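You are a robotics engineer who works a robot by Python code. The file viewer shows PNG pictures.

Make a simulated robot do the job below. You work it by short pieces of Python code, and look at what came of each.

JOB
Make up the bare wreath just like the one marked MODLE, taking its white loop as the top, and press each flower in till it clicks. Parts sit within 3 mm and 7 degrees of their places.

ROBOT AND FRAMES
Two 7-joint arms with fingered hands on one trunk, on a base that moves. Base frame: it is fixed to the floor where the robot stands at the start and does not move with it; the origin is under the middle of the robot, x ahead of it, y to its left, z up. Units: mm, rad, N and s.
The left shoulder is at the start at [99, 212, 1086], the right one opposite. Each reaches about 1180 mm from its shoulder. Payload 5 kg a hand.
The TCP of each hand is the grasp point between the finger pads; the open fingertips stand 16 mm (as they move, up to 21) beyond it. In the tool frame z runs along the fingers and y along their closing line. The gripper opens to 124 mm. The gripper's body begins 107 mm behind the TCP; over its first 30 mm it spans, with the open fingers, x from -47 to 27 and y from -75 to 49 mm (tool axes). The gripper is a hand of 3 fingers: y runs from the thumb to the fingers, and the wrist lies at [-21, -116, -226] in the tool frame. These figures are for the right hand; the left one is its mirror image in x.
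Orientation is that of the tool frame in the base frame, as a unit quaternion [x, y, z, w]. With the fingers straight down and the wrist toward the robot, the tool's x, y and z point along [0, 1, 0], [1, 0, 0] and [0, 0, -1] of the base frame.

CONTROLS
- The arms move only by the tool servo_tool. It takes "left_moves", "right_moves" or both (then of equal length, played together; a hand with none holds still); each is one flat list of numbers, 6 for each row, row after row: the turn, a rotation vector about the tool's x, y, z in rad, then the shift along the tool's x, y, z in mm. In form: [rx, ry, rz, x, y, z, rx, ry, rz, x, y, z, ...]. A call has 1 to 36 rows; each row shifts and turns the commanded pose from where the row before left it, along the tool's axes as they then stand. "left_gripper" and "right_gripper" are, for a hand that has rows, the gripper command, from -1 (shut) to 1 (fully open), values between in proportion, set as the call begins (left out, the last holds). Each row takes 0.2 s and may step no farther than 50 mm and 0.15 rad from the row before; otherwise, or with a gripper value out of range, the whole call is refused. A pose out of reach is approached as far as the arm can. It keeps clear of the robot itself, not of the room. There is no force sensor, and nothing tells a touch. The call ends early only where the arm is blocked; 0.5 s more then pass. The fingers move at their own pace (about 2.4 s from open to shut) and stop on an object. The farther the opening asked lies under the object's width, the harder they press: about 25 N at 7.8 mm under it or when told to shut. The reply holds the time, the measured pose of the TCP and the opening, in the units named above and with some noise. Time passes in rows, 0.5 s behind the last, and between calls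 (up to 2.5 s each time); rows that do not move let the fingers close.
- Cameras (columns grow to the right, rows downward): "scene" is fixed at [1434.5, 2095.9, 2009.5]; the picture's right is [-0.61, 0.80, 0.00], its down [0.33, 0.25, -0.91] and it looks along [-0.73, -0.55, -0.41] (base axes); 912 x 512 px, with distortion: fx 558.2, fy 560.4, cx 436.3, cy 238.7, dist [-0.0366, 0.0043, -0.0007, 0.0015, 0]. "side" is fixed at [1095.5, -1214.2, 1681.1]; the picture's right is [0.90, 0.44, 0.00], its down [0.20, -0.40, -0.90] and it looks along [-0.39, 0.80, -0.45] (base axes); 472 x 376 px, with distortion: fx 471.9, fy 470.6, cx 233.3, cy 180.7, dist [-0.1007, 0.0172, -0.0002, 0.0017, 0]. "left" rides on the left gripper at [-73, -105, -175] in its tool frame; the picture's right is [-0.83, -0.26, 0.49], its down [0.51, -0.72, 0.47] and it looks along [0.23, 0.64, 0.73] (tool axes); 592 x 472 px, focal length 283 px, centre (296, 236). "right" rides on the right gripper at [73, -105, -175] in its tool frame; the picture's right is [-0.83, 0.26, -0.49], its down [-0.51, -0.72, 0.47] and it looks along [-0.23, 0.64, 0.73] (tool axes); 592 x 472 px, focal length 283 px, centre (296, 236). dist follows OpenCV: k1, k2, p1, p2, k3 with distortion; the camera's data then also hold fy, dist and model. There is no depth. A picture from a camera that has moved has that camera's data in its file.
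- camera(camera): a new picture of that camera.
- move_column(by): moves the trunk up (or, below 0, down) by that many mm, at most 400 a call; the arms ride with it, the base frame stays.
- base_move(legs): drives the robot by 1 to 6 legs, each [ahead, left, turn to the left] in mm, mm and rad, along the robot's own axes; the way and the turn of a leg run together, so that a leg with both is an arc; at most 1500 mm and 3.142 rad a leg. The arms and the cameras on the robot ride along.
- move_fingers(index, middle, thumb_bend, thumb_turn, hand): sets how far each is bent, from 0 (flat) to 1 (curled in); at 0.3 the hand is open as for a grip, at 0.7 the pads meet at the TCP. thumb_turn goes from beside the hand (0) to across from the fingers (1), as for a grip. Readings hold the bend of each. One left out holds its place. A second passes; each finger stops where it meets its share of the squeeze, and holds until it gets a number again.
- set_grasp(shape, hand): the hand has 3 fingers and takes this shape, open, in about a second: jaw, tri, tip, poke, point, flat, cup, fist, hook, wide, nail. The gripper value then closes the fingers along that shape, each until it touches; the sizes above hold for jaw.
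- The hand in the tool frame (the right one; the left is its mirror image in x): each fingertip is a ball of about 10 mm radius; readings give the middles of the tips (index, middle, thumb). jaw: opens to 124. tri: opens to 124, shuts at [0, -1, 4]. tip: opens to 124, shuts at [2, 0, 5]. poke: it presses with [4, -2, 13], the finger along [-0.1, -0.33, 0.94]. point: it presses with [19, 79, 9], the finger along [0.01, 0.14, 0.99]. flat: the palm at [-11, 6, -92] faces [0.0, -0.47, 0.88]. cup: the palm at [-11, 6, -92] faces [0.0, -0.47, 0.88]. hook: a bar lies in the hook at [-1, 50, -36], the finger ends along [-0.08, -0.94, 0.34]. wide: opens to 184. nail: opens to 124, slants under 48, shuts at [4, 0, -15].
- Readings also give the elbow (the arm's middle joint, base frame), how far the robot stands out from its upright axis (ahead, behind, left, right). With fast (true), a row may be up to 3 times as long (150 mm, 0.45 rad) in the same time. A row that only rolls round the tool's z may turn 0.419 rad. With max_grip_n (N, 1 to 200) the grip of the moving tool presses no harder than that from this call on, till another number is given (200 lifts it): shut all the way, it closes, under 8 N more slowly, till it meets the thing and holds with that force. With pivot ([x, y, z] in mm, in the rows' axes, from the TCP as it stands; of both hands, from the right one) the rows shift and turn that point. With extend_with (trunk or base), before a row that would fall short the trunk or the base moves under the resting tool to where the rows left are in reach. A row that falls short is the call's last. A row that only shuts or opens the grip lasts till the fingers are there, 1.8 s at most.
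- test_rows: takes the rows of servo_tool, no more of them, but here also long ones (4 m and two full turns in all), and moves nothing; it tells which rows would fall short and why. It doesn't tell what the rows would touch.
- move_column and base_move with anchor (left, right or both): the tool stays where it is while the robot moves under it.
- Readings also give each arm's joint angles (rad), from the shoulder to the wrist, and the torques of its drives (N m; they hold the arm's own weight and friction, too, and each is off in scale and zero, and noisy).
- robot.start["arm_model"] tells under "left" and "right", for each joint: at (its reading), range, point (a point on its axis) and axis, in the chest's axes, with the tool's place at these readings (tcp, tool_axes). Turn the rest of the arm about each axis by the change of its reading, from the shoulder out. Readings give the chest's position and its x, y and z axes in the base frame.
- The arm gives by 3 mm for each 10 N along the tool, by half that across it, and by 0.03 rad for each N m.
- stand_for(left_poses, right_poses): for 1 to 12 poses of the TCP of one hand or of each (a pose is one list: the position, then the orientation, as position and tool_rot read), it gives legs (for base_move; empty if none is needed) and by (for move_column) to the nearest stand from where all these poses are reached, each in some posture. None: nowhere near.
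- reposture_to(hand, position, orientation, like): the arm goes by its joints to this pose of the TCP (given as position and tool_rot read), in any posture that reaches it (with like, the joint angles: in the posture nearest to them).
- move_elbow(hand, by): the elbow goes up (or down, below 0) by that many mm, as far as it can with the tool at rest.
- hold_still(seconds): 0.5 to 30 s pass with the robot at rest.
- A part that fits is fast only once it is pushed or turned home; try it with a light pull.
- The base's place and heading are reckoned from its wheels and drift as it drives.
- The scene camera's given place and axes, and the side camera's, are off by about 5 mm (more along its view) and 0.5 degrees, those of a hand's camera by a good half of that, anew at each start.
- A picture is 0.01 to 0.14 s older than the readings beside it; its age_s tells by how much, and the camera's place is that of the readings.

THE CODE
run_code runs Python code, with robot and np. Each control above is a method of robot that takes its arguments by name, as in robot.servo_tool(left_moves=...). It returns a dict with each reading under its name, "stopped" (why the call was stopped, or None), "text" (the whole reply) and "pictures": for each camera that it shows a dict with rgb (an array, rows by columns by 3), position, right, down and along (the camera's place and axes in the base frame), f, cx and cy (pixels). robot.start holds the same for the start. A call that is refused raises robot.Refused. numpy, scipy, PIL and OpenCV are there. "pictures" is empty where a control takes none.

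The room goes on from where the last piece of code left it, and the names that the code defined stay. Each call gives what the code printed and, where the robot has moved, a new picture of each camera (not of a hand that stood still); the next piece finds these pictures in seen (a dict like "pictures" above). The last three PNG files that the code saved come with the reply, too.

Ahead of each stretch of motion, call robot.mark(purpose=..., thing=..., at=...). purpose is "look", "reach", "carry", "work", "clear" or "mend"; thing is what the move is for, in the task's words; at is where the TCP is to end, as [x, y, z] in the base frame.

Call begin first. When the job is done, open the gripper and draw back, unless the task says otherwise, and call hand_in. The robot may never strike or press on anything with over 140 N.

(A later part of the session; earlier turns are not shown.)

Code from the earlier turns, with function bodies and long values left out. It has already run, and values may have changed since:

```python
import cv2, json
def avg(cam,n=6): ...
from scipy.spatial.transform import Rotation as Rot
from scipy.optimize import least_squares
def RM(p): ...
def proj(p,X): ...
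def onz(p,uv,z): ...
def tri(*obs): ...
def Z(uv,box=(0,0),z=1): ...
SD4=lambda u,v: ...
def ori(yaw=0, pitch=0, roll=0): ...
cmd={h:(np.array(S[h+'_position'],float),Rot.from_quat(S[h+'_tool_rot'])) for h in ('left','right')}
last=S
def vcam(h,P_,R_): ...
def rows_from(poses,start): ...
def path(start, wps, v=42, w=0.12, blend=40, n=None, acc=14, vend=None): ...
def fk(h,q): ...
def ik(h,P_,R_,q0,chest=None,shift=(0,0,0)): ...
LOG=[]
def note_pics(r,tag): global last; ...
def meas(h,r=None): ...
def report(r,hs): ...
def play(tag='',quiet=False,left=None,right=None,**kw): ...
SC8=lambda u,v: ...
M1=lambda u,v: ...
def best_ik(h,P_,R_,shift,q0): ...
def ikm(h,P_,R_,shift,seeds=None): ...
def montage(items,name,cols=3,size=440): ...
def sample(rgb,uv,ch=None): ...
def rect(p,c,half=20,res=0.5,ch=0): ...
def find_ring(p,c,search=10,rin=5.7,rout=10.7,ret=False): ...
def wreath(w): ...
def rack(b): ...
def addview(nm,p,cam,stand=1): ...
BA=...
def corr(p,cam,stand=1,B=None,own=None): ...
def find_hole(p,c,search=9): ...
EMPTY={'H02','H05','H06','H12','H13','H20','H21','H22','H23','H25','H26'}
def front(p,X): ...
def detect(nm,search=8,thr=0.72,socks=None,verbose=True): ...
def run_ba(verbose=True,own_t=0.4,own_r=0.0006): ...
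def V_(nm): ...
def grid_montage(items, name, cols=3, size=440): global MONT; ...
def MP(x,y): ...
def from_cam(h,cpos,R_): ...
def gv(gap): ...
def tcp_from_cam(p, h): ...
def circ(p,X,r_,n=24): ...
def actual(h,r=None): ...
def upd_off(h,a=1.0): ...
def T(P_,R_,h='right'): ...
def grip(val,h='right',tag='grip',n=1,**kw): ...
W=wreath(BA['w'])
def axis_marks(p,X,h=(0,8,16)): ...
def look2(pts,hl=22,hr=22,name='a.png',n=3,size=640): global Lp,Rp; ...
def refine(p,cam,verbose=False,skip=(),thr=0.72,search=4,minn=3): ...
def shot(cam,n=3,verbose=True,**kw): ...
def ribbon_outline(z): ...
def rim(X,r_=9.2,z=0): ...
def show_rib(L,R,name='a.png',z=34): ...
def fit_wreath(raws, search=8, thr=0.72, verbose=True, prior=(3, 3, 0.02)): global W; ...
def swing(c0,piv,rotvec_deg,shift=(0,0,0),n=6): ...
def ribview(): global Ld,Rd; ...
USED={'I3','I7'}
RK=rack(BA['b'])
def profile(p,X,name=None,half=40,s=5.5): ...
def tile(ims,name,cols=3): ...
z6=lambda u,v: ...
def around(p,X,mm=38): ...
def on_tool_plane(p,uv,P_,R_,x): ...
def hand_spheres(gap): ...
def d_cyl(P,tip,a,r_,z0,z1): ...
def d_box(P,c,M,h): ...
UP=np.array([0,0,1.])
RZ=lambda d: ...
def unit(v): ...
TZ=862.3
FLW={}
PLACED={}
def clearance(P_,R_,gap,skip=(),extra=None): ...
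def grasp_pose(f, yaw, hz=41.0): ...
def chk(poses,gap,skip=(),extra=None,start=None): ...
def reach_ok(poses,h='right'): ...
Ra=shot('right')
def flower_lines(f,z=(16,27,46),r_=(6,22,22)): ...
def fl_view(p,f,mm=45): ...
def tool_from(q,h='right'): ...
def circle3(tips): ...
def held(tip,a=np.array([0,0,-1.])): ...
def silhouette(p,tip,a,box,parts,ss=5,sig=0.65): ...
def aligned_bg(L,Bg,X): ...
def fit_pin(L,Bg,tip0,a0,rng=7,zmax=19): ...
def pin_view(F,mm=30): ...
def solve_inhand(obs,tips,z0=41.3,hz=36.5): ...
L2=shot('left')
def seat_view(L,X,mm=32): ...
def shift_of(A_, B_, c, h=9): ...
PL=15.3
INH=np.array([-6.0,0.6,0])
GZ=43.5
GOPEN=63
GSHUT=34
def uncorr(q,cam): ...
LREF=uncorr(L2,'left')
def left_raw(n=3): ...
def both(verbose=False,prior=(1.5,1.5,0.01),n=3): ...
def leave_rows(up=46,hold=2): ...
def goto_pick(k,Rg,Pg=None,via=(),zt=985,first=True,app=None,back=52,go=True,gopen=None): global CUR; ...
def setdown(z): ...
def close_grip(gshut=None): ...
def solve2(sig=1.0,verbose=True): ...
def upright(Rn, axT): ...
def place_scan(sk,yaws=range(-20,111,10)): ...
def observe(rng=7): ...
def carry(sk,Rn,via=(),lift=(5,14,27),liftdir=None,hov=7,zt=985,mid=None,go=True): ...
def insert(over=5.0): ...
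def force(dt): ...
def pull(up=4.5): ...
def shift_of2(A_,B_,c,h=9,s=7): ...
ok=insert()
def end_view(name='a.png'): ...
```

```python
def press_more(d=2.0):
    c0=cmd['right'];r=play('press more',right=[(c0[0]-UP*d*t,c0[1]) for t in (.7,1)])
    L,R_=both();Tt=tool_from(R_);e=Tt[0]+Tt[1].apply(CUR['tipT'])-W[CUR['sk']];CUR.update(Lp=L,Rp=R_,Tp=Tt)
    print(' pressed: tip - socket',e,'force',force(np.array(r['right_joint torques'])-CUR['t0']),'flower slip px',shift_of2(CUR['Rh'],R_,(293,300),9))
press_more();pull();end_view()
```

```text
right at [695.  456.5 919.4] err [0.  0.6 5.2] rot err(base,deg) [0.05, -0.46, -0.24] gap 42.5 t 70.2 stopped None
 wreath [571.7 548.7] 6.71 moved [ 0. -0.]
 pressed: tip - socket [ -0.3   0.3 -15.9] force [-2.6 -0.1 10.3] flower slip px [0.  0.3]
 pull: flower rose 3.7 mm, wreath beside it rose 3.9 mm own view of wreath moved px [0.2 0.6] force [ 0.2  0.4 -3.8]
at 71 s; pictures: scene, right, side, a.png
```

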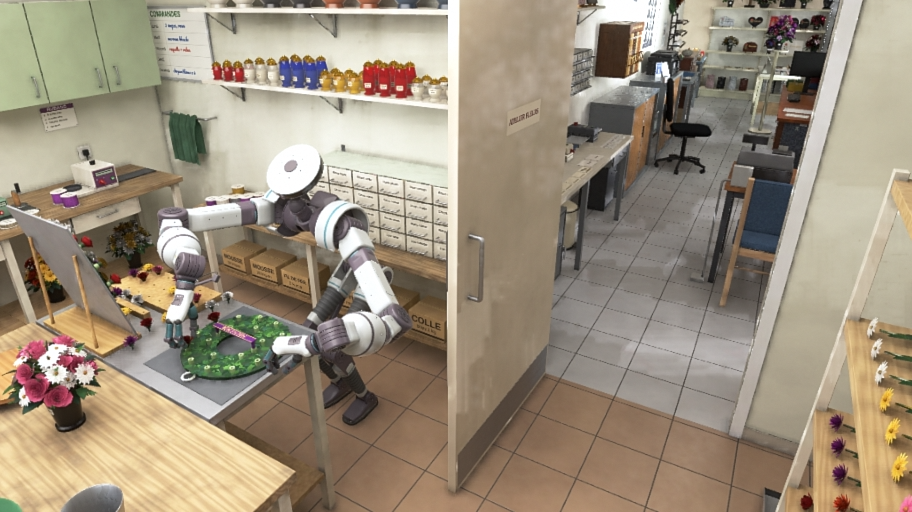

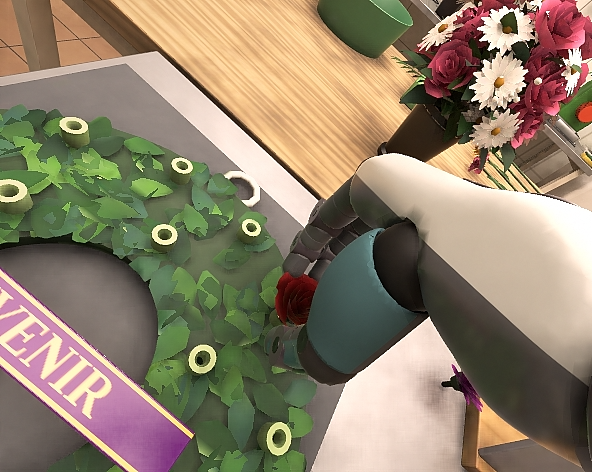

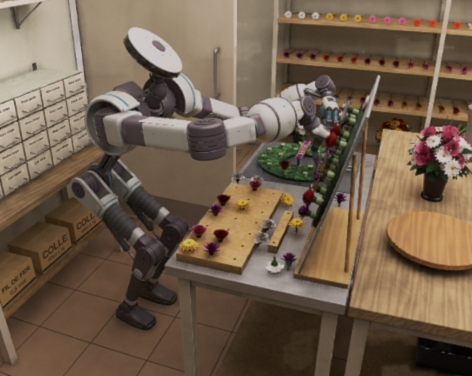

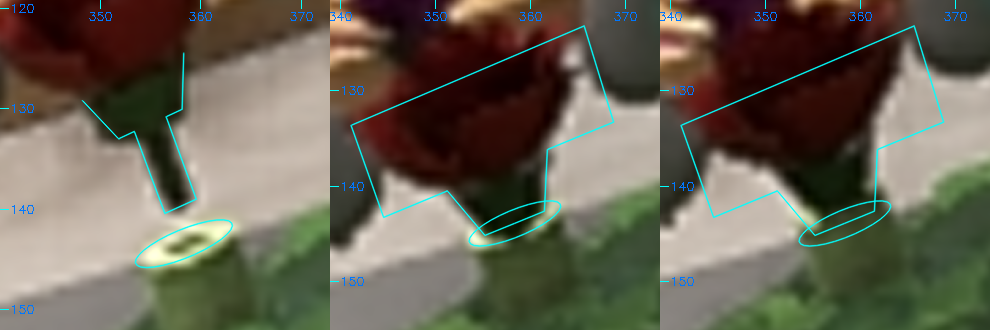

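```python
def pick_scan(k,yaws=range(-20,111,10)):
    f=FLW[k];return [(y,round(clearance(f['tip']+UP*GZ-ori(y).apply(INH),ori(y),GOPEN,skip=(k,'rack'))[0])) for y in yaws]
def finish():
    sk=CUR['sk'];robot.mark(purpose='clear',thing=CUR['f']['col']+' flower',at=(cmd['right'][0]+UP*58).tolist())
    setdown(CUR['zseat']+0.5);PLACED[sk]=CUR['f']['col']
PLACED['O2']='red'
for k in ('H14','H04','H03','H11','H10','H00','GA','GB','RA'): print(k,[c for _,c in pick_scan(k)])
for sk in('O3','I2','I4','O5','O1','O6'): print(sk,[c for _,c in place_scan(sk)])
# refine standing flowers with the newest pictures
its=[fl_view(p,FLW[k],36) for k in('GA','GB','RA') for p in (Ra,CUR['Rpre'],CUR['BG'])]
grid_montage(its,'a.png',cols=3,size=360)
```

```text
H14 [8, 1, -4, -7, -7, -3, 2, 9, 17, 22, 26, 31, 34, 26]
H04 [-9, -9, -8, -8, -9, -7, -2, 5, 13, 8, 1, -4, -7, -7]
H03 [25, 32, 31, 24, 18, 15, 11, 3, -4, -9, -9, -8, -8, -9]
H11 [8, 1, -4, -7, -7, -3, 2, 9, 16, 8, 1, -4, -7, -7]
H10 [8, 1, -4, -7, -7, -3, 2, 3, -4, -9, -9, -8, -8, -9]
H00 [-9, -9, -8, -8, -9, -7, -2, 3, -4, -9, -9, -8, -8, -9]
GA [-2, -4, -2, -2, -3, 0, 5, 12, 20, 28, 29, 29, 29, 29]
GB [14, 7, 2, 0, 0, 4, 9, 16, 23, 20, 12, 5, 0, -2]
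RA [0, -1, 0, 0, 0, 1, 4, 11, 16, 19, 14, 8, -12, -31]
O3 [18, 13, 7, 3, 1, 2, 3, 2, 4, 9, 16, 10, 3, 0]
I2 [-12, -12, -12, -12, -12, -12, -9, -3, 4, 10, 17, 16, 8, 0]
I4 [-13, -13, -13, -13, -13, -13, -13, -13, -11, -5, 2, 0, -4, -5]
O5 [3, 2, 4, 9, 16, 23, 31, 39, 44, 44, 44, 44, 41, 34]
O1 [44, 44, 44, 41, 34, 26, 19, 13, 8, 5, 5, 8, 13, 20]
O6 [44, 44, 44, 44, 44, 44, 44, 44, 44, 44, 44, 44, 44, 44]
at 71 s; pictures: a.png
```

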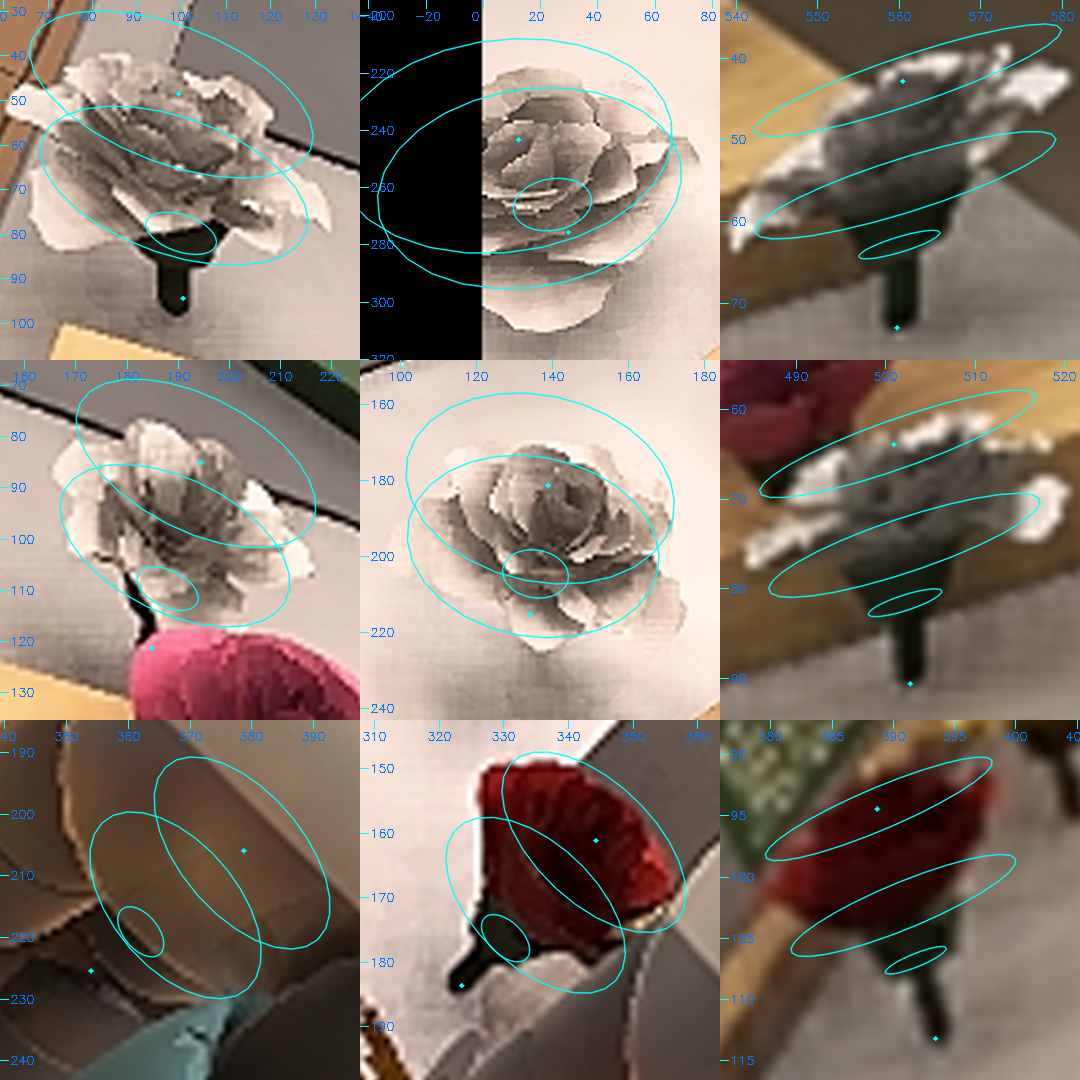

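```python
a=tri(MP(174,306),MP(899,324));b=tri(MP(148,645),MP(909,681),(V_('sc'),Z((738,400),(90,245),6)));c=tri(MP(460,983),MP(938,1041),(V_('r2'),(217.1,308.6)))
print(a,b,c,FLW['GA']['tip'],FLW['GB']['tip'],FLW['RA']['tip'])
print('GB via plane',onz(*MP(909,681),863), onz(*MP(148,645),863))
for k,v in (('GA',a),('GB',b),('RA',c)): FLW[k]['tip']=np.r_[v[0][:2],TZ]
finish()
goto_pick('GB',ori(62))
grid_montage([fl_view(CUR['Rpre'],CUR['f'],55),fl_view(CUR['BG'],CUR['f'],55)],'a.png',cols=2,size=450)
```

```text
(array([410.3, 255.1, 862. ]), array([0.1, 0.1])) (array([487.7, 265.6, 863. ]), array([0.5, 0.6, 0.3])) (array([711.2, 194.3, 862.3]), array([0.2, 0.8, 0.7])) [411.  258.2 862.3] [488.  266.1 862.3] [711.3 194.  862.3]
GB via plane [488.1 266.9 863. ] [487.1 265.7 863. ]
GB rows 16 clear (21.5, 'O2', 0) own 8.9 True
right at [483.1 268.5 905.4] err [ 1.2 -0.2 -0.7] rot err(base,deg) [0.11, -0.03, -0.13] gap 62.7 t 76.4 stopped None
 wreath [572.8 548.1] 6.75 moved [ 1.1 -0.6]
 head in tool [-7.3  0.   4.7] elbow [300.2, -259.8, 1105.4] q [2.244, 0.88, -1.524, 2.192, 1.473, -0.993, 0.284]
at 76 s; pictures: scene, right, side, a.png
```

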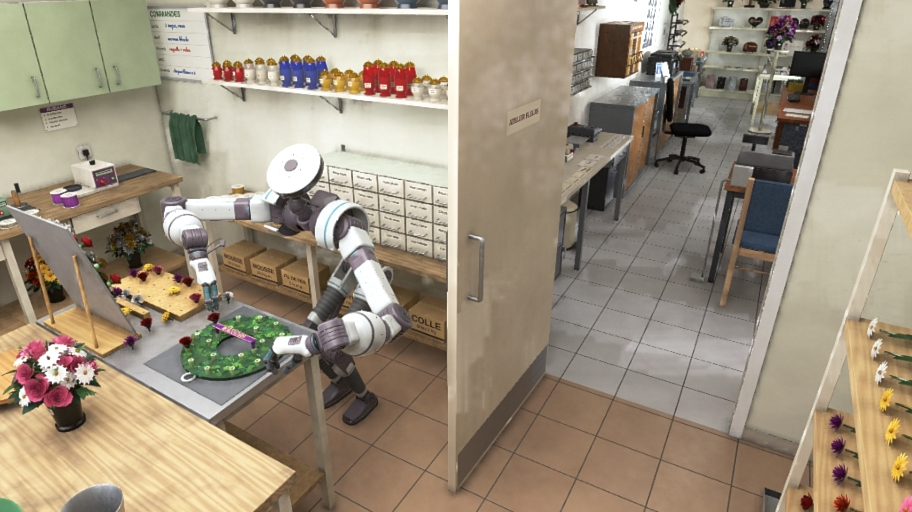

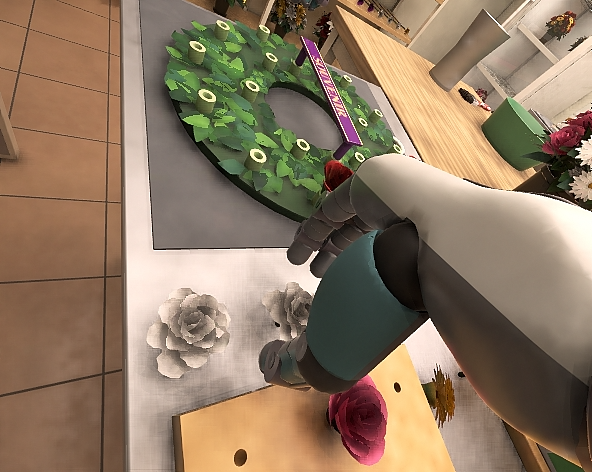

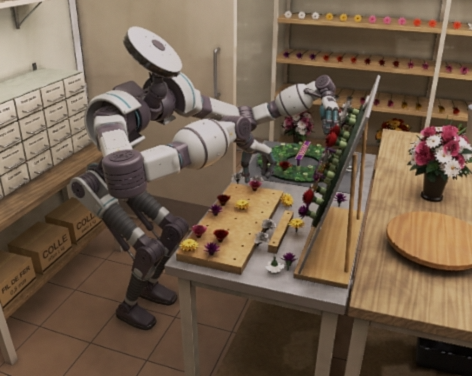

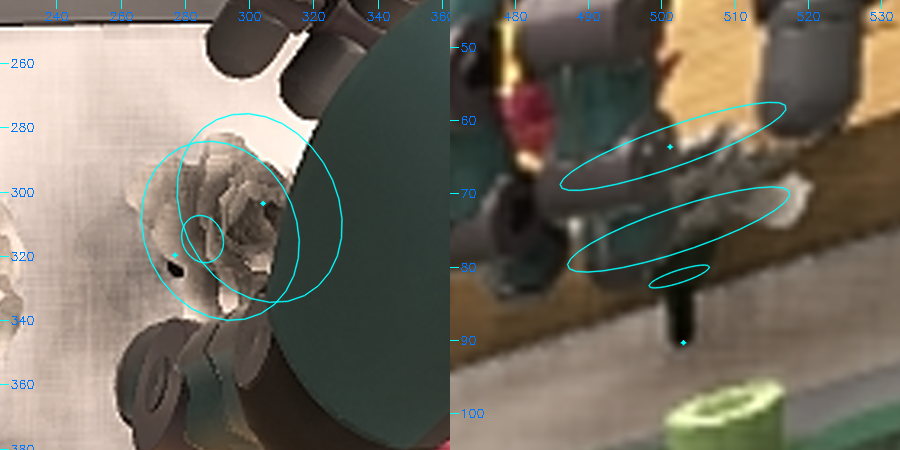

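```python
grid_montage([(CUR['Rpre'],(279,321),12,proj(CUR['Rpre'],rim(CUR['f']['tip'],2.5))),(CUR['BG'],(502,86),12,proj(CUR['BG'],rim(CUR['f']['tip'],2.5)))],'a.png',cols=2,size=400)
t=tri((CUR['Rpre'],(277.4,323.2)),(CUR['BG'],(502.6,89.9)));print(t,CUR['f']['tip'],CUR['Tpre'][1].inv().apply(t[0]-CUR['Tpre'][0]))
```

```text
(array([488.1, 262.5, 862.2]), array([0.2, 0.2])) [487.7 265.6 862.3] [-9.2 -2.4 43.8]
at 76 s; pictures: a.png
```

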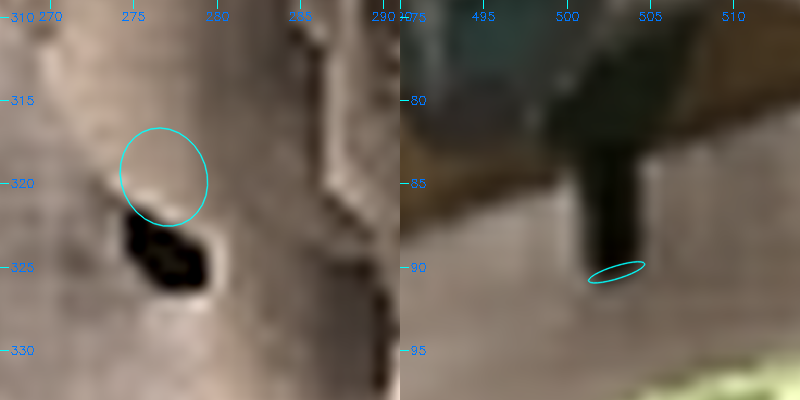

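```python
def recentre(tip=None,min_d=1.8):
    f=CUR['f']
    if tip is not None: f['tip']=np.array(tip,float)
    Tt=CUR['Tpre'];d=(f['tip']+f['ax']*CUR.get('gz',GZ)-Tt[1].apply(INH))-Tt[0];print(' off-centre',d)
    if np.linalg.norm(d)>min_d:
        c0=cmd['right'];play('centre',quiet=True,right=[(c0[0]+d*t,c0[1]) for t in(.7,1)])
recentre([488.1,262.2,TZ]);CUR['sig']=1.3
ok=close_grip()
grid_montage([fl_view(CUR['Rgrip'],CUR['f'],40),fl_view(CUR['BG'],CUR['f'],40)],'b.png',cols=2,size=400)
ok=ok and carry('I2',ori(84))
print(ok)
def hov_view(name='a.png'):
    Tt=CUR['Th'];fg=dict(tip=Tt[0]+Tt[1].apply(CUR['tipT']),ax=Tt[1].apply(CUR['axT']))
    grid_montage([pin_view(CUR['F'])+(proj(CUR['Lh'],rim(W[CUR['sk']])),),fl_view(CUR['Rh'],fg,40)],name,cols=2,size=400)
hov_view()
```

```text
off-centre [ 1.3 -4.5 -0.2]
 wreath [572.8 548.1] 6.78 moved [ 0.  -0.1]
 gap 30.1 circle [-11.5   5.3] 20.2 tip in tool [-6.  -0.  45.3] tips [[8.0, 10.6, 0.1], [-15.9, 25.0, 2.7], [3.1, -8.7, -1.6]]
 in hand: tip [-7.3  0.  45.8] sd [1.2 1.2 1.3] axis*57 [-20.1  -3.1 -53.6] cost 28.3
False
Traceback (most recent call last):
  File "code66", line 16, in <module>
    hov_view()
    ~~~~~~~~^^
  File "code66", line 14, in hov_view
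    Tt=CUR['Th'];fg=dict(tip=Tt[0]+Tt[1].apply(CUR['tipT']),ax=Tt[1].apply(CUR['axT']))
       ~~~^^^^^^
KeyError: 'Th'
at 78 s; pictures: scene, right, side, b.png
```

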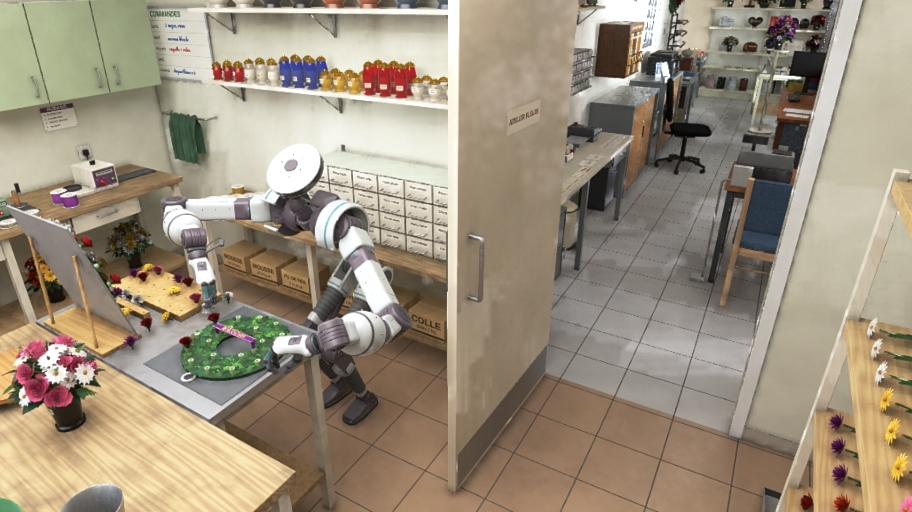

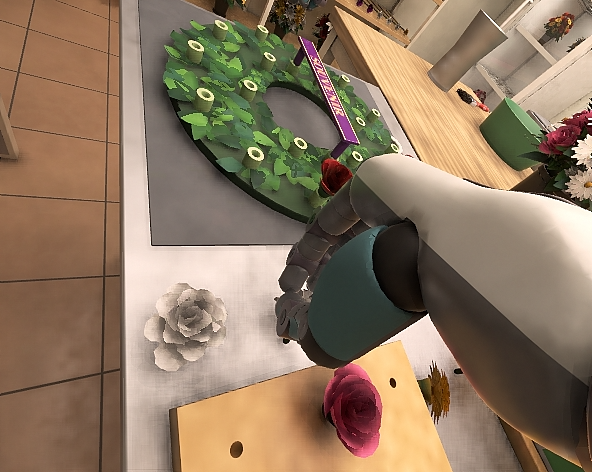

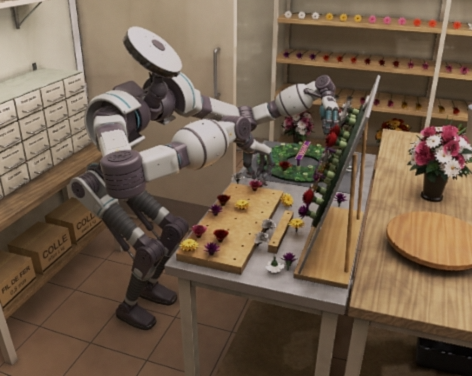

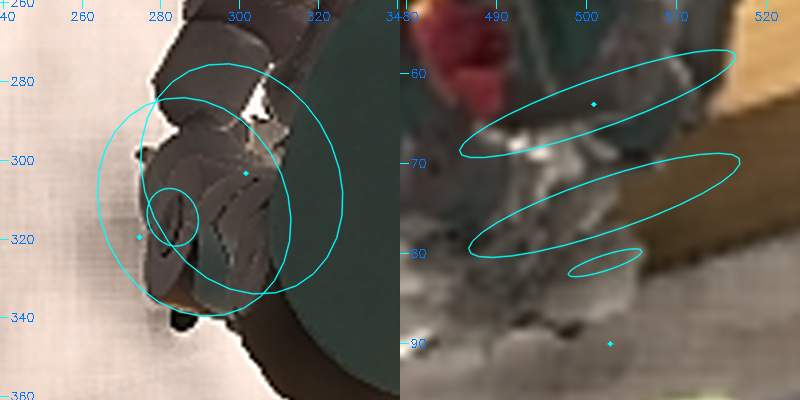

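```python
Lg,Rg_=both(n=4);sd3=corr(avg('side',8),'side');sc3=corr(avg('scene',8),'scene')
Xg=[492,270,885]
grid_montage([around(p,Xg,50) for p in (Lg,Rg_,sd3,sc3)],'a.png',cols=2,size=560)
print(CUR['Tg'][0],last['right_bend'],last['right_joint torques'],LOG[-2]['r']['right_joint torques'],LOG[-2]['r']['right_position'],LOG[-2]['r']['right_fingertips'])
```

```text
wreath [572.8 548.1] 6.77 moved [0. 0.]
[482.8 264.9 907.6] [0.71, 0.61, 0.62, 1.0] [33.16, -3.55, 14.06, -2.49, 0.02, 0.01, 0.34] [36.05, -4.34, 15.04, -1.97, 0.38, 0.77, 0.53] [482.8, 265.1, 906.9] [[9.2, 41.2, 4.8], [-14.8, 40.6, 3.8], [0.8, -43.1, 3.5]]
at 78 s; pictures: a.png
```

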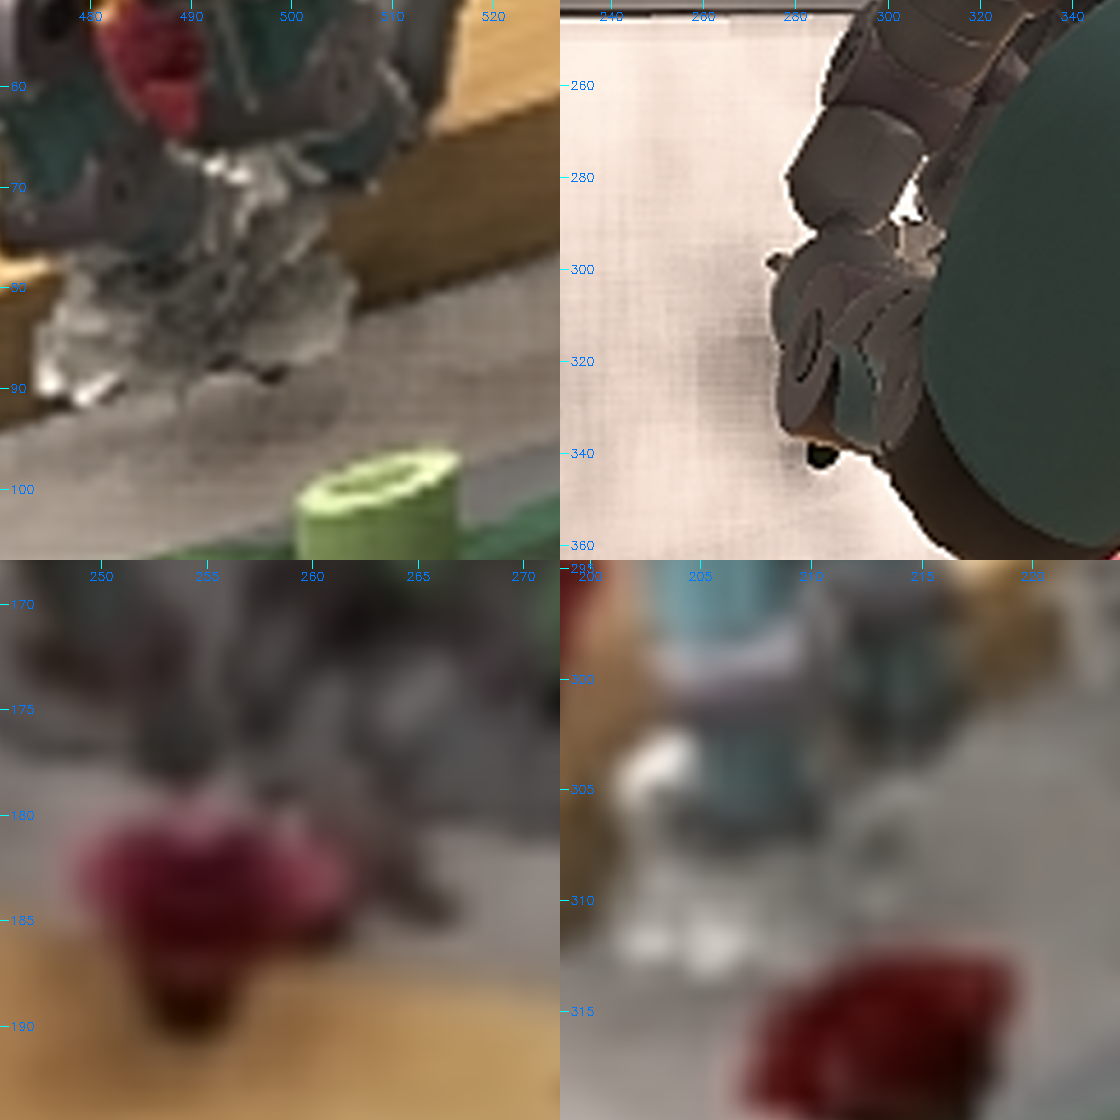

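```python
c0=cmd['right']
pr=[(c0[0]+UP*2,c0[1]),(c0[0]+UP*6,c0[1]),(c0[0]+UP*14,c0[1])]
tg=(c0[0]+np.array([12,20,75.]),ori(25))
pr+=path(pr[-1],[(c0[0]+UP*40,c0[1]),tg],acc=18,blend=15)
robot.mark(purpose='mend',thing='grey flower',at=tg[0].tolist())
r=play('off GB',right=pr,right_gripper=gv(63))
Lg,Rg_=both(n=4);sd3=corr(avg('side',8),'side');sc3=corr(avg('scene',8),'scene')
grid_montage([around(p,Xg,45) for p in (Lg,Rg_,sd3,sc3)],'a.png',cols=2,size=560)
```

```text
right at [496.  284.9 980.5] err [ 0.8  0.6 -0.4] rot err(base,deg) [-0.06, -0.1, -0.25] gap 60.7 t 81.1 stopped None
 wreath [573.2 547.7] 6.77 moved [ 0.3 -0.4]
at 81 s; pictures: scene, right, side, a.png
```

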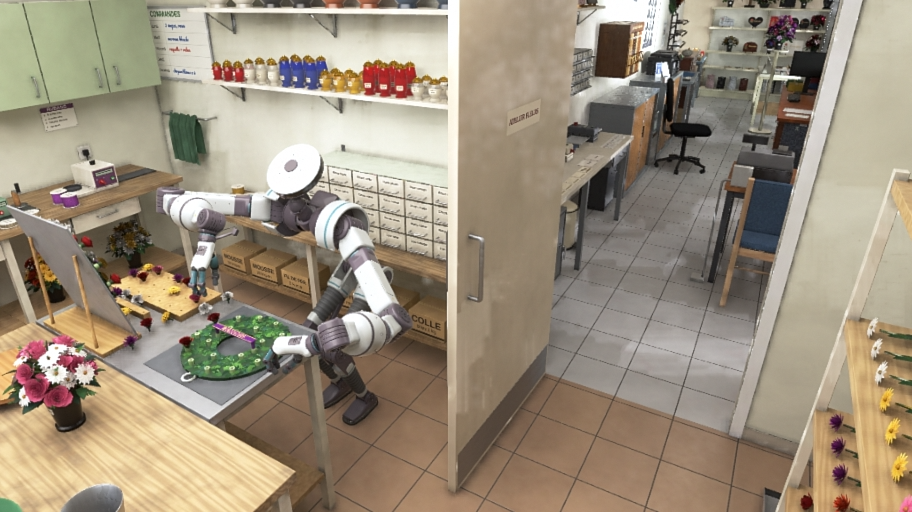

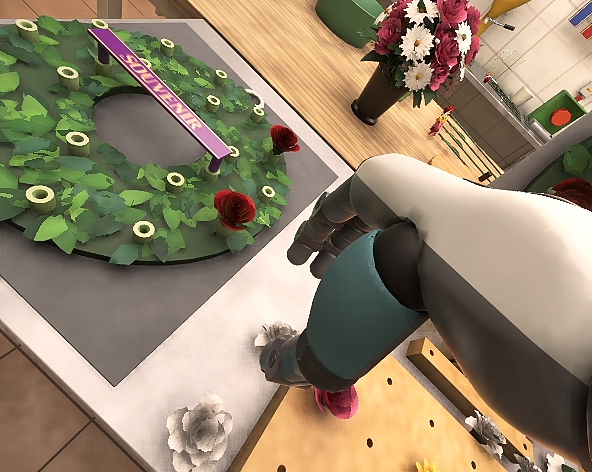

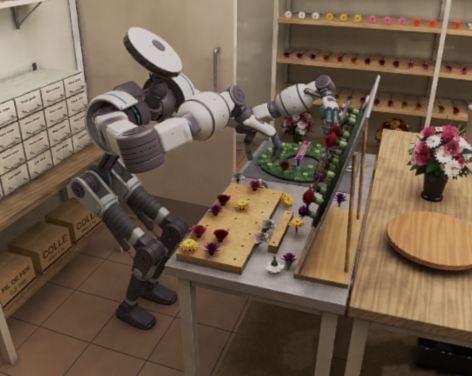

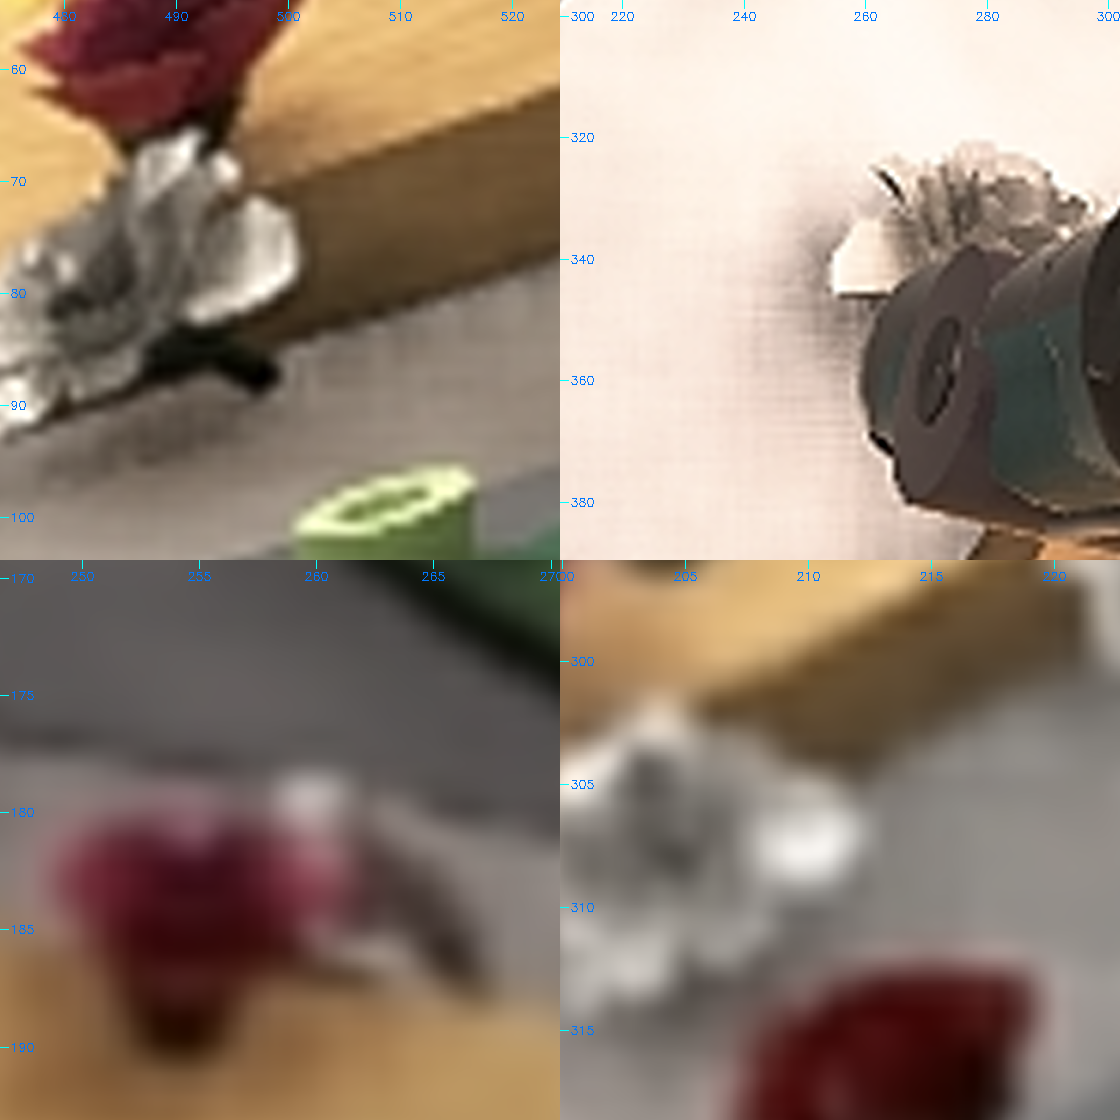

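```python
def fit_lying(obs,x0,tilt=49,tilt_sd=3,ztip=None):
    # obs: (picture,uv,height along the axis,sigma px)
    ztip=TZ+1.8 if ztip is None else ztip
    def un(x): return np.array([x[0],x[1],ztip]),np.array([np.sin(x[3])*np.cos(x[2]),np.sin(x[3])*np.sin(x[2]),np.cos(x[3])])
    def res(x):
        t,a=un(x);return np.r_[np.concatenate([(proj(p,t+a*z)-uv)/s for p,uv,z,s in obs]),(x[3]-np.radians(tilt))/np.radians(tilt_sd)]
    s=least_squares(res,[x0[0],x0[1],np.radians(x0[2]),np.radians(tilt)]);t,a=un(s.x);sd=np.sqrt(np.diag(np.linalg.inv(s.jac.T@s.jac)))
    print('tip',t,'az %.1f tilt %.1f'%tuple(np.degrees(s.x[2:])),'sd',sd[:2],np.degrees(sd[2:]),'head',t+a*36,'res',s.fun);return t,a
t,a=fit_lying([(*MP(268,380),0,.4),(*MP(92,290),39,1),(*MP(965,195),39,2.5),(*MP(665,815),39,.7),(*MP(195,345),16,.8)],(492,245,55))
FLW['GB']=dict(col='grey',tip=t,ax=a)
grid_montage([fl_view(p,FLW['GB'],42) for p in (Lg,Rg_,sd3,sc3)],'a.png',cols=2,size=480)
```

```text
tip [496.  246.4 864.1] az 41.1 tilt 45.6 sd [0.6 2.2] [4.4 1.8] head [515.4 263.3 889.3] res [-0.1 -0.3  0.2 -0.2  0.8 -0.1  0.5  2.6  0.2 -0.4 -1.1]
at 81 s; pictures: a.png
```

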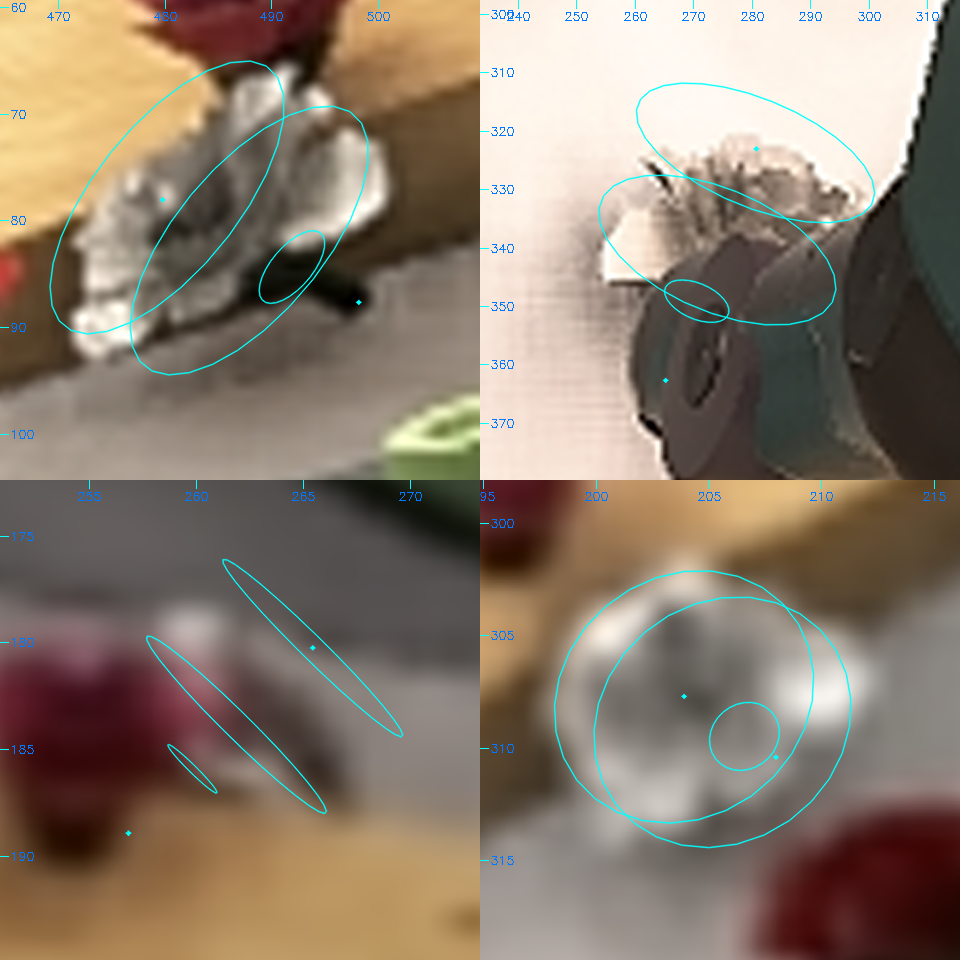

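```python
t,a=fit_lying([(Lg,(498.2,87.6),0,.4),(Lg,(482.4,79.8),35,1),(Rg_,(276.7,332),35,2.5),(sc3,(204.2,306.3),35,.7),(Lg,(491.6,84.7),15,.8),(Rg_,(263.6,369.0),0,1.2)],(492,245,55))
FLW['GB']=dict(col='grey',tip=t,ax=a)
def tilt_grasp(f,spin,mis,misx=0,hz=35.5):
    # closing line: horizontal one (right of the lean) turned by spin about the flower axis; tool leans back toward upright by mis about the closing line
    a=f['ax'];hdir=unit(np.cross(a,UP))
    y=Rot.from_rotvec(a*np.radians(spin)).apply(hdir);z=-a;x=np.cross(y,z)
    R_=Rot.from_matrix(np.c_[x,y,z])
    sg=1 if (R_*Rot.from_euler('y',5,degrees=True)).apply([0,0,1])[2]<z[2] else -1
    R_=R_*Rot.from_euler('y',sg*mis,degrees=True)*Rot.from_euler('x',misx,degrees=True)
    return f['tip']+a*hz-R_.apply([-5.5,0.6,4.5]),R_
def search_grasp(k,spins,miss=(0,10,20,28),misxs=(0,),gap=60,hz=35.5,top=12,back=45):
    out=[]
    for s in spins:
        for m in miss:
            for mx in misxs:
                P_,R_=tilt_grasp(FLW[k],s,m,mx,hz);c=clearance(P_,R_,gap,skip=(k,))
                if c[0]>-6:
                    q,e,pts,mg=ikm('right',P_,R_,(0,0,0),[last['right_joint angles']])
                    y=R_.apply([0,1,0]);out.append((round(c[0],1),c[1],s,m,mx,'yaw %.0f'%np.degrees(np.arctan2(y[1],y[0])),'ik %.1f mg %.2f elbow z %.0f'%(e,mg,pts[3][2])))
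    for o in sorted(out,reverse=True)[:top]: print(o)
search_grasp('GB',[-10,0,10,170,180,190],top=24)
grid_montage([fl_view(p,FLW['GB'],42) for p in (Lg,Rg_,sd3,sc3)],'a.png',cols=4,size=330)
```

```text
tip [495.4 243.9 864.1] az 36.2 tilt 47.1 sd [0.5 1.1] [4.1 1.7] head [516.7 259.5 888.6] res [ 1.1 -1.2  1.2  0.6  1.2  1.1 -0.2  2.9  0.8 -0.5  2.3 -3.4 -0.6]
(-0.5, 'rack', 170, 0, 0, 'yaw 119', 'ik 0.0 mg 0.22 elbow z 1120')
(-1.1, 'rack', 170, 10, 0, 'yaw 119', 'ik 0.0 mg 0.34 elbow z 1140')
(-1.9, 'rack', 170, 20, 0, 'yaw 119', 'ik 0.0 mg 0.47 elbow z 1152')
(-2.6, 'rack', 170, 28, 0, 'yaw 119', 'ik 0.0 mg 0.51 elbow z 1171')
(-3.6, 'rack', -10, 28, 0, 'yaw -61', 'ik 0.0 mg 0.20 elbow z 1313')
(-4.1, 'rack', -10, 20, 0, 'yaw -61', 'ik 0.0 mg 0.16 elbow z 1310')
(-4.2, 'rack', 0, 10, 0, 'yaw -54', 'ik 0.0 mg 0.15 elbow z 1301')
(-4.9, 'rack', 0, 0, 0, 'yaw -54', 'ik 0.0 mg 0.06 elbow z 1287')
(-5.0, 'rack', -10, 10, 0, 'yaw -61', 'ik 0.0 mg 0.08 elbow z 1298')
(-5.5, 'rack', 180, 0, 0, 'yaw 126', 'ik 0.0 mg 0.12 elbow z 1106')
(-5.7, 'rack', 0, 20, 0, 'yaw -54', 'ik 0.0 mg 0.21 elbow z 1306')
at 81 s; pictures: a.png
```

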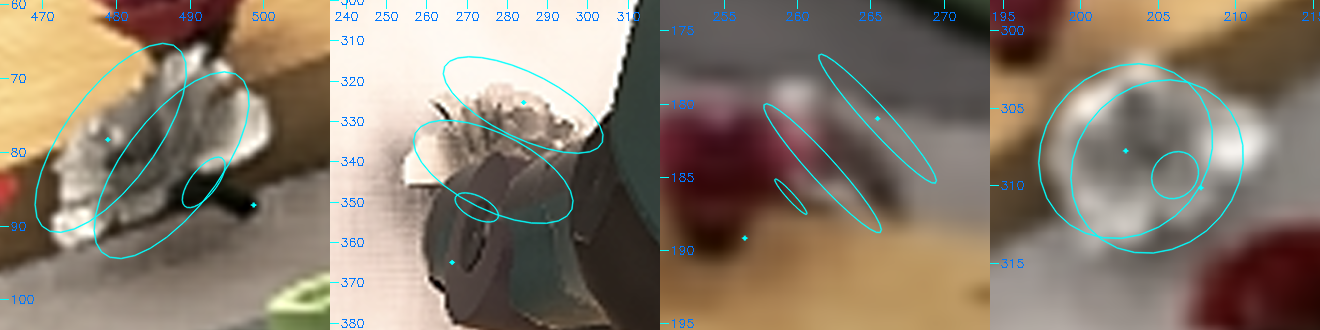

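```python
def own_clear(P_,R_,gap,f):
    S_=hand_spheres(gap);return float(np.min(d_cyl(P_+R_.apply(S_[:,:3]),f['tip'],f['ax'],23,25,46)-S_[:,3]))
def search2(k,spins,miss,misxs,gap=56,hz=35.5,dys=(0,),top=10,ik_=True):
    out=[]
    for s in spins:
        for m in miss:
            for mx in misxs:
                for dy in dys:
                    P_,R_=tilt_grasp(FLW[k],s,m,mx,hz);P_=P_+R_.apply([0,dy,0]);c=clearance(P_,R_,gap,skip=(k,));o=own_clear(P_,R_,gap,FLW[k])
                    out.append((round(c[0]-0.06*m-0.15*abs(mx),1),round(c[0],1),c[1],'own %.1f'%o,s,m,mx,dy,P_,R_))
    out.sort(key=lambda o:-o[0])
    for o in out[:top]:
        P_,R_=o[-2:];y=R_.apply([0,1,0]);s=''
        if ik_: q,e,pts,mg=ikm('right',P_,R_,(0,0,0),[last['right_joint angles']]);s='ik %.1f mg %.2f elbow z %.0f'%(e,mg,pts[3][2])
        print(o[:-2],'yaw %.0f tilt %.0f'%(np.degrees(np.arctan2(y[1],y[0])),np.degrees(np.arccos(-R_.apply([0,0,1])[2]))),s)
    return out
o=search2('GB',range(150,181,5),(0,10,20),(-10,-5,0,5,10),dys=(0,1.5))
```

```text
(1.7, 1.7, 'rack', 'own 5.7', 165, 0, 0, 0) yaw 116 tilt 47 ik 0.0 mg 0.26 elbow z 1128
(1.5, 1.5, 'table', 'own 4.5', 165, 0, 0, 1.5) yaw 116 tilt 47 ik 0.0 mg 0.27 elbow z 1127
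(1.2, 2.4, 'table', 'own 5.6', 160, 20, 0, 0) yaw 112 tilt 29 ik 0.0 mg 0.54 elbow z 1174
(1.0, 1.7, 'table', 'own 5.6', 170, 0, 5, 0) yaw 123 tilt 48 ik 0.0 mg 0.21 elbow z 1143
(0.8, 1.5, 'rack', 'own 5.6', 160, 0, -5, 0) yaw 109 tilt 46 ik 0.0 mg 0.33 elbow z 1114
(0.8, 2.0, 'table', 'own 4.5', 160, 20, 0, 1.5) yaw 112 tilt 29 ik 0.0 mg 0.54 elbow z 1173
(0.7, 1.5, 'rack', 'own 4.4', 160, 0, -5, 1.5) yaw 109 tilt 46 ik 0.0 mg 0.33 elbow z 1114
(0.7, 1.5, 'table', 'own 4.3', 170, 0, 5, 1.5) yaw 123 tilt 48 ik 0.0 mg 0.21 elbow z 1143
(0.4, 1.0, 'rack', 'own 5.7', 165, 10, 0, 0) yaw 116 tilt 37 ik 0.0 mg 0.39 elbow z 1150
(0.4, 1.0, 'rack', 'own 4.5', 165, 10, 0, 1.5) yaw 116 tilt 37 ik 0.0 mg 0.39 elbow z 1149
at 81 s; pictures: none, as the robot has not moved
```

```python
f=FLW['GB'];Pg,Rg=tilt_grasp(f,160,20,0)
Ph=Pg+f['ax']*85
c=vcam('right',Ph,Rg);print(proj(c,[f['tip'],f['tip']+f['ax']*40]))
pr=path(cmd['right'],[T(Ph,Rg)])
print(len(pr),chk(pr,60),reach_ok(pr))
robot.mark(purpose='mend',thing='grey flower',at=Pg.tolist())
r=play('GB hover',right=pr,right_gripper=gv(57));print(r['right_fingertips'],r['right_elbow'])
Lh,Rh=both(n=4)
grid_montage([fl_view(p,f,42) for p in (Lh,Rh)],'a.png',cols=2,size=600)
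```

```text
[[212.4 314.7]
 [236.5 310.4]]
15 (17.9, 'O4', 14) True
right at [561.6 297.1 952.2] err [-1.6  0.4 -0.6] rot err(base,deg) [0.29, -0.04, -0.23] gap 57.2 t 84.6 stopped None
[[7.8, 38.4, 5.2], [-15.5, 38.2, 5.2], [-0.2, -40.1, 4.2]] [424.6, -62.9, 1101.9]
 wreath [573.1 547.3] 6.79 moved [-0.1 -0.4]
at 85 s; pictures: scene, right, side, a.png
```

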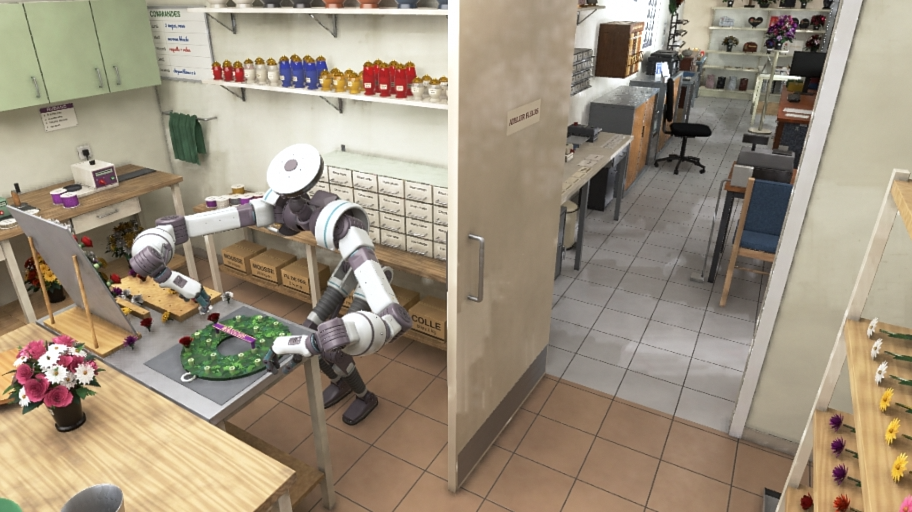

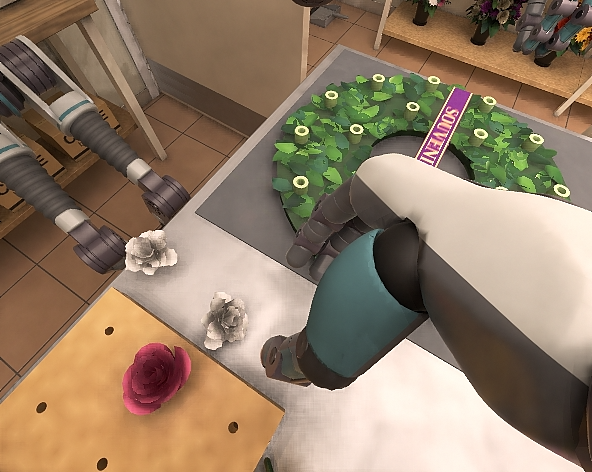

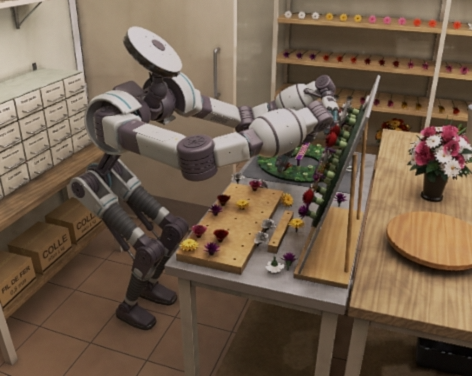

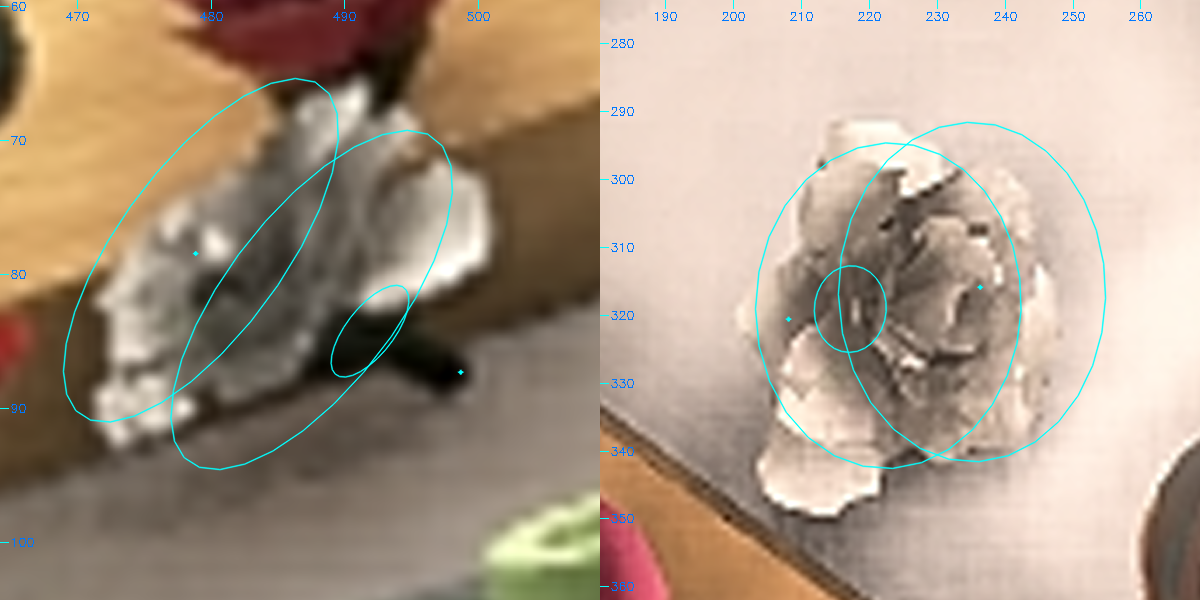

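```python
Tt=tool_from(Rh);print('offset',Tt[0]-cmd['right'][0])
pr=path(cmd['right'],[T(Pg,Rg)],v=26,acc=12,vend=6)
print(len(pr),chk(pr,57,skip=('GB',)),[round(own_clear(*p,57,f),1) for p in pr])
r=play('at GB',right=pr)
L,R_=both();Tt=tool_from(R_)
CUR=dict(k='GB',f=f,Pg=Pg,Rg=Rg,BG=L,Rpre=R_,Tpre=Tt,sig=2.0)
print('off',Tt[0]-Pg,'head in tool',Tt[1].inv().apply(f['tip']+f['ax']*35.5-Tt[0]),r['right_fingertips'])
def close_grip(gshut=None,fn=7):
    r=play('close',quiet=True,right=[cmd['right']],right_gripper=gv(gshut or GSHUT),max_grip_n=fn)
    L,R_=both(n=2);Tt=tool_from(R_);f=CUR['f'];c,rad=circle3(r['right_fingertips'])
    CUR.update(Tg=Tt,tip0=Tt[1].inv().apply(f['tip']-Tt[0]),ax0=Tt[1].inv().apply(f['ax']),Rgrip=R_,Lgrip=L,obs=[])
    print(' gap',r['right_finger_gap'],'circle',c,round(rad,1),'tip in tool',CUR['tip0'],'tips',r['right_fingertips'],'t',r['time_s'])
    CUR['tipT'],CUR['axT']=solve2(sig=CUR.get('sig',1.0))
    return 38<r['right_finger_gap']<52 and 30<rad<36
if np.linalg.norm(Tt[0]-Pg)<2.5: print(close_grip())
grid_montage([fl_view(p,f,42) for p in (CUR['BG'],CUR['Rpre'],CUR.get('Lgrip',L),CUR.get('Rgrip',R_))],'a.png',cols=2,size=450)
```

```text
offset [-0.4 -0.1 -0.8]
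6 (2.6, 'table', 5) [52.2, 32.3, 14.7, 6.4, 5.7, 5.7]
right at [512.9 260.2 893.9] err [-0.1  0.2 -1. ] rot err(base,deg) [-0.16, 0.03, -0.04] gap 57.3 t 86.4 stopped None
 wreath [573.1 547.5] 6.77 moved [0.  0.2]
off [-0.1  1.1 -0.8] head in tool [-5.1 -0.6  4.2] [[7.8, 38.4, 5.2], [-15.5, 38.2, 5.2], [-0.2, -40.1, 4.2]]
 wreath [573. 548.] 6.77 moved [-0.2  0.5]
 gap 43.8 circle [-4.2 -1.5] 33.5 tip in tool [ 5.9  0.5 38. ] tips [[7.9, 29.7, 4.5], [-16.3, 29.7, 5.0], [0.6, -34.6, 2.7]] t 93.2
 in hand: tip [ 6.1  0.3 37.9] sd [1.9 1.8 1.3] axis*57 [-17.7  -3.1 -54.4] cost 0.3
True
at 93 s; pictures: scene, right, side, a.png
```

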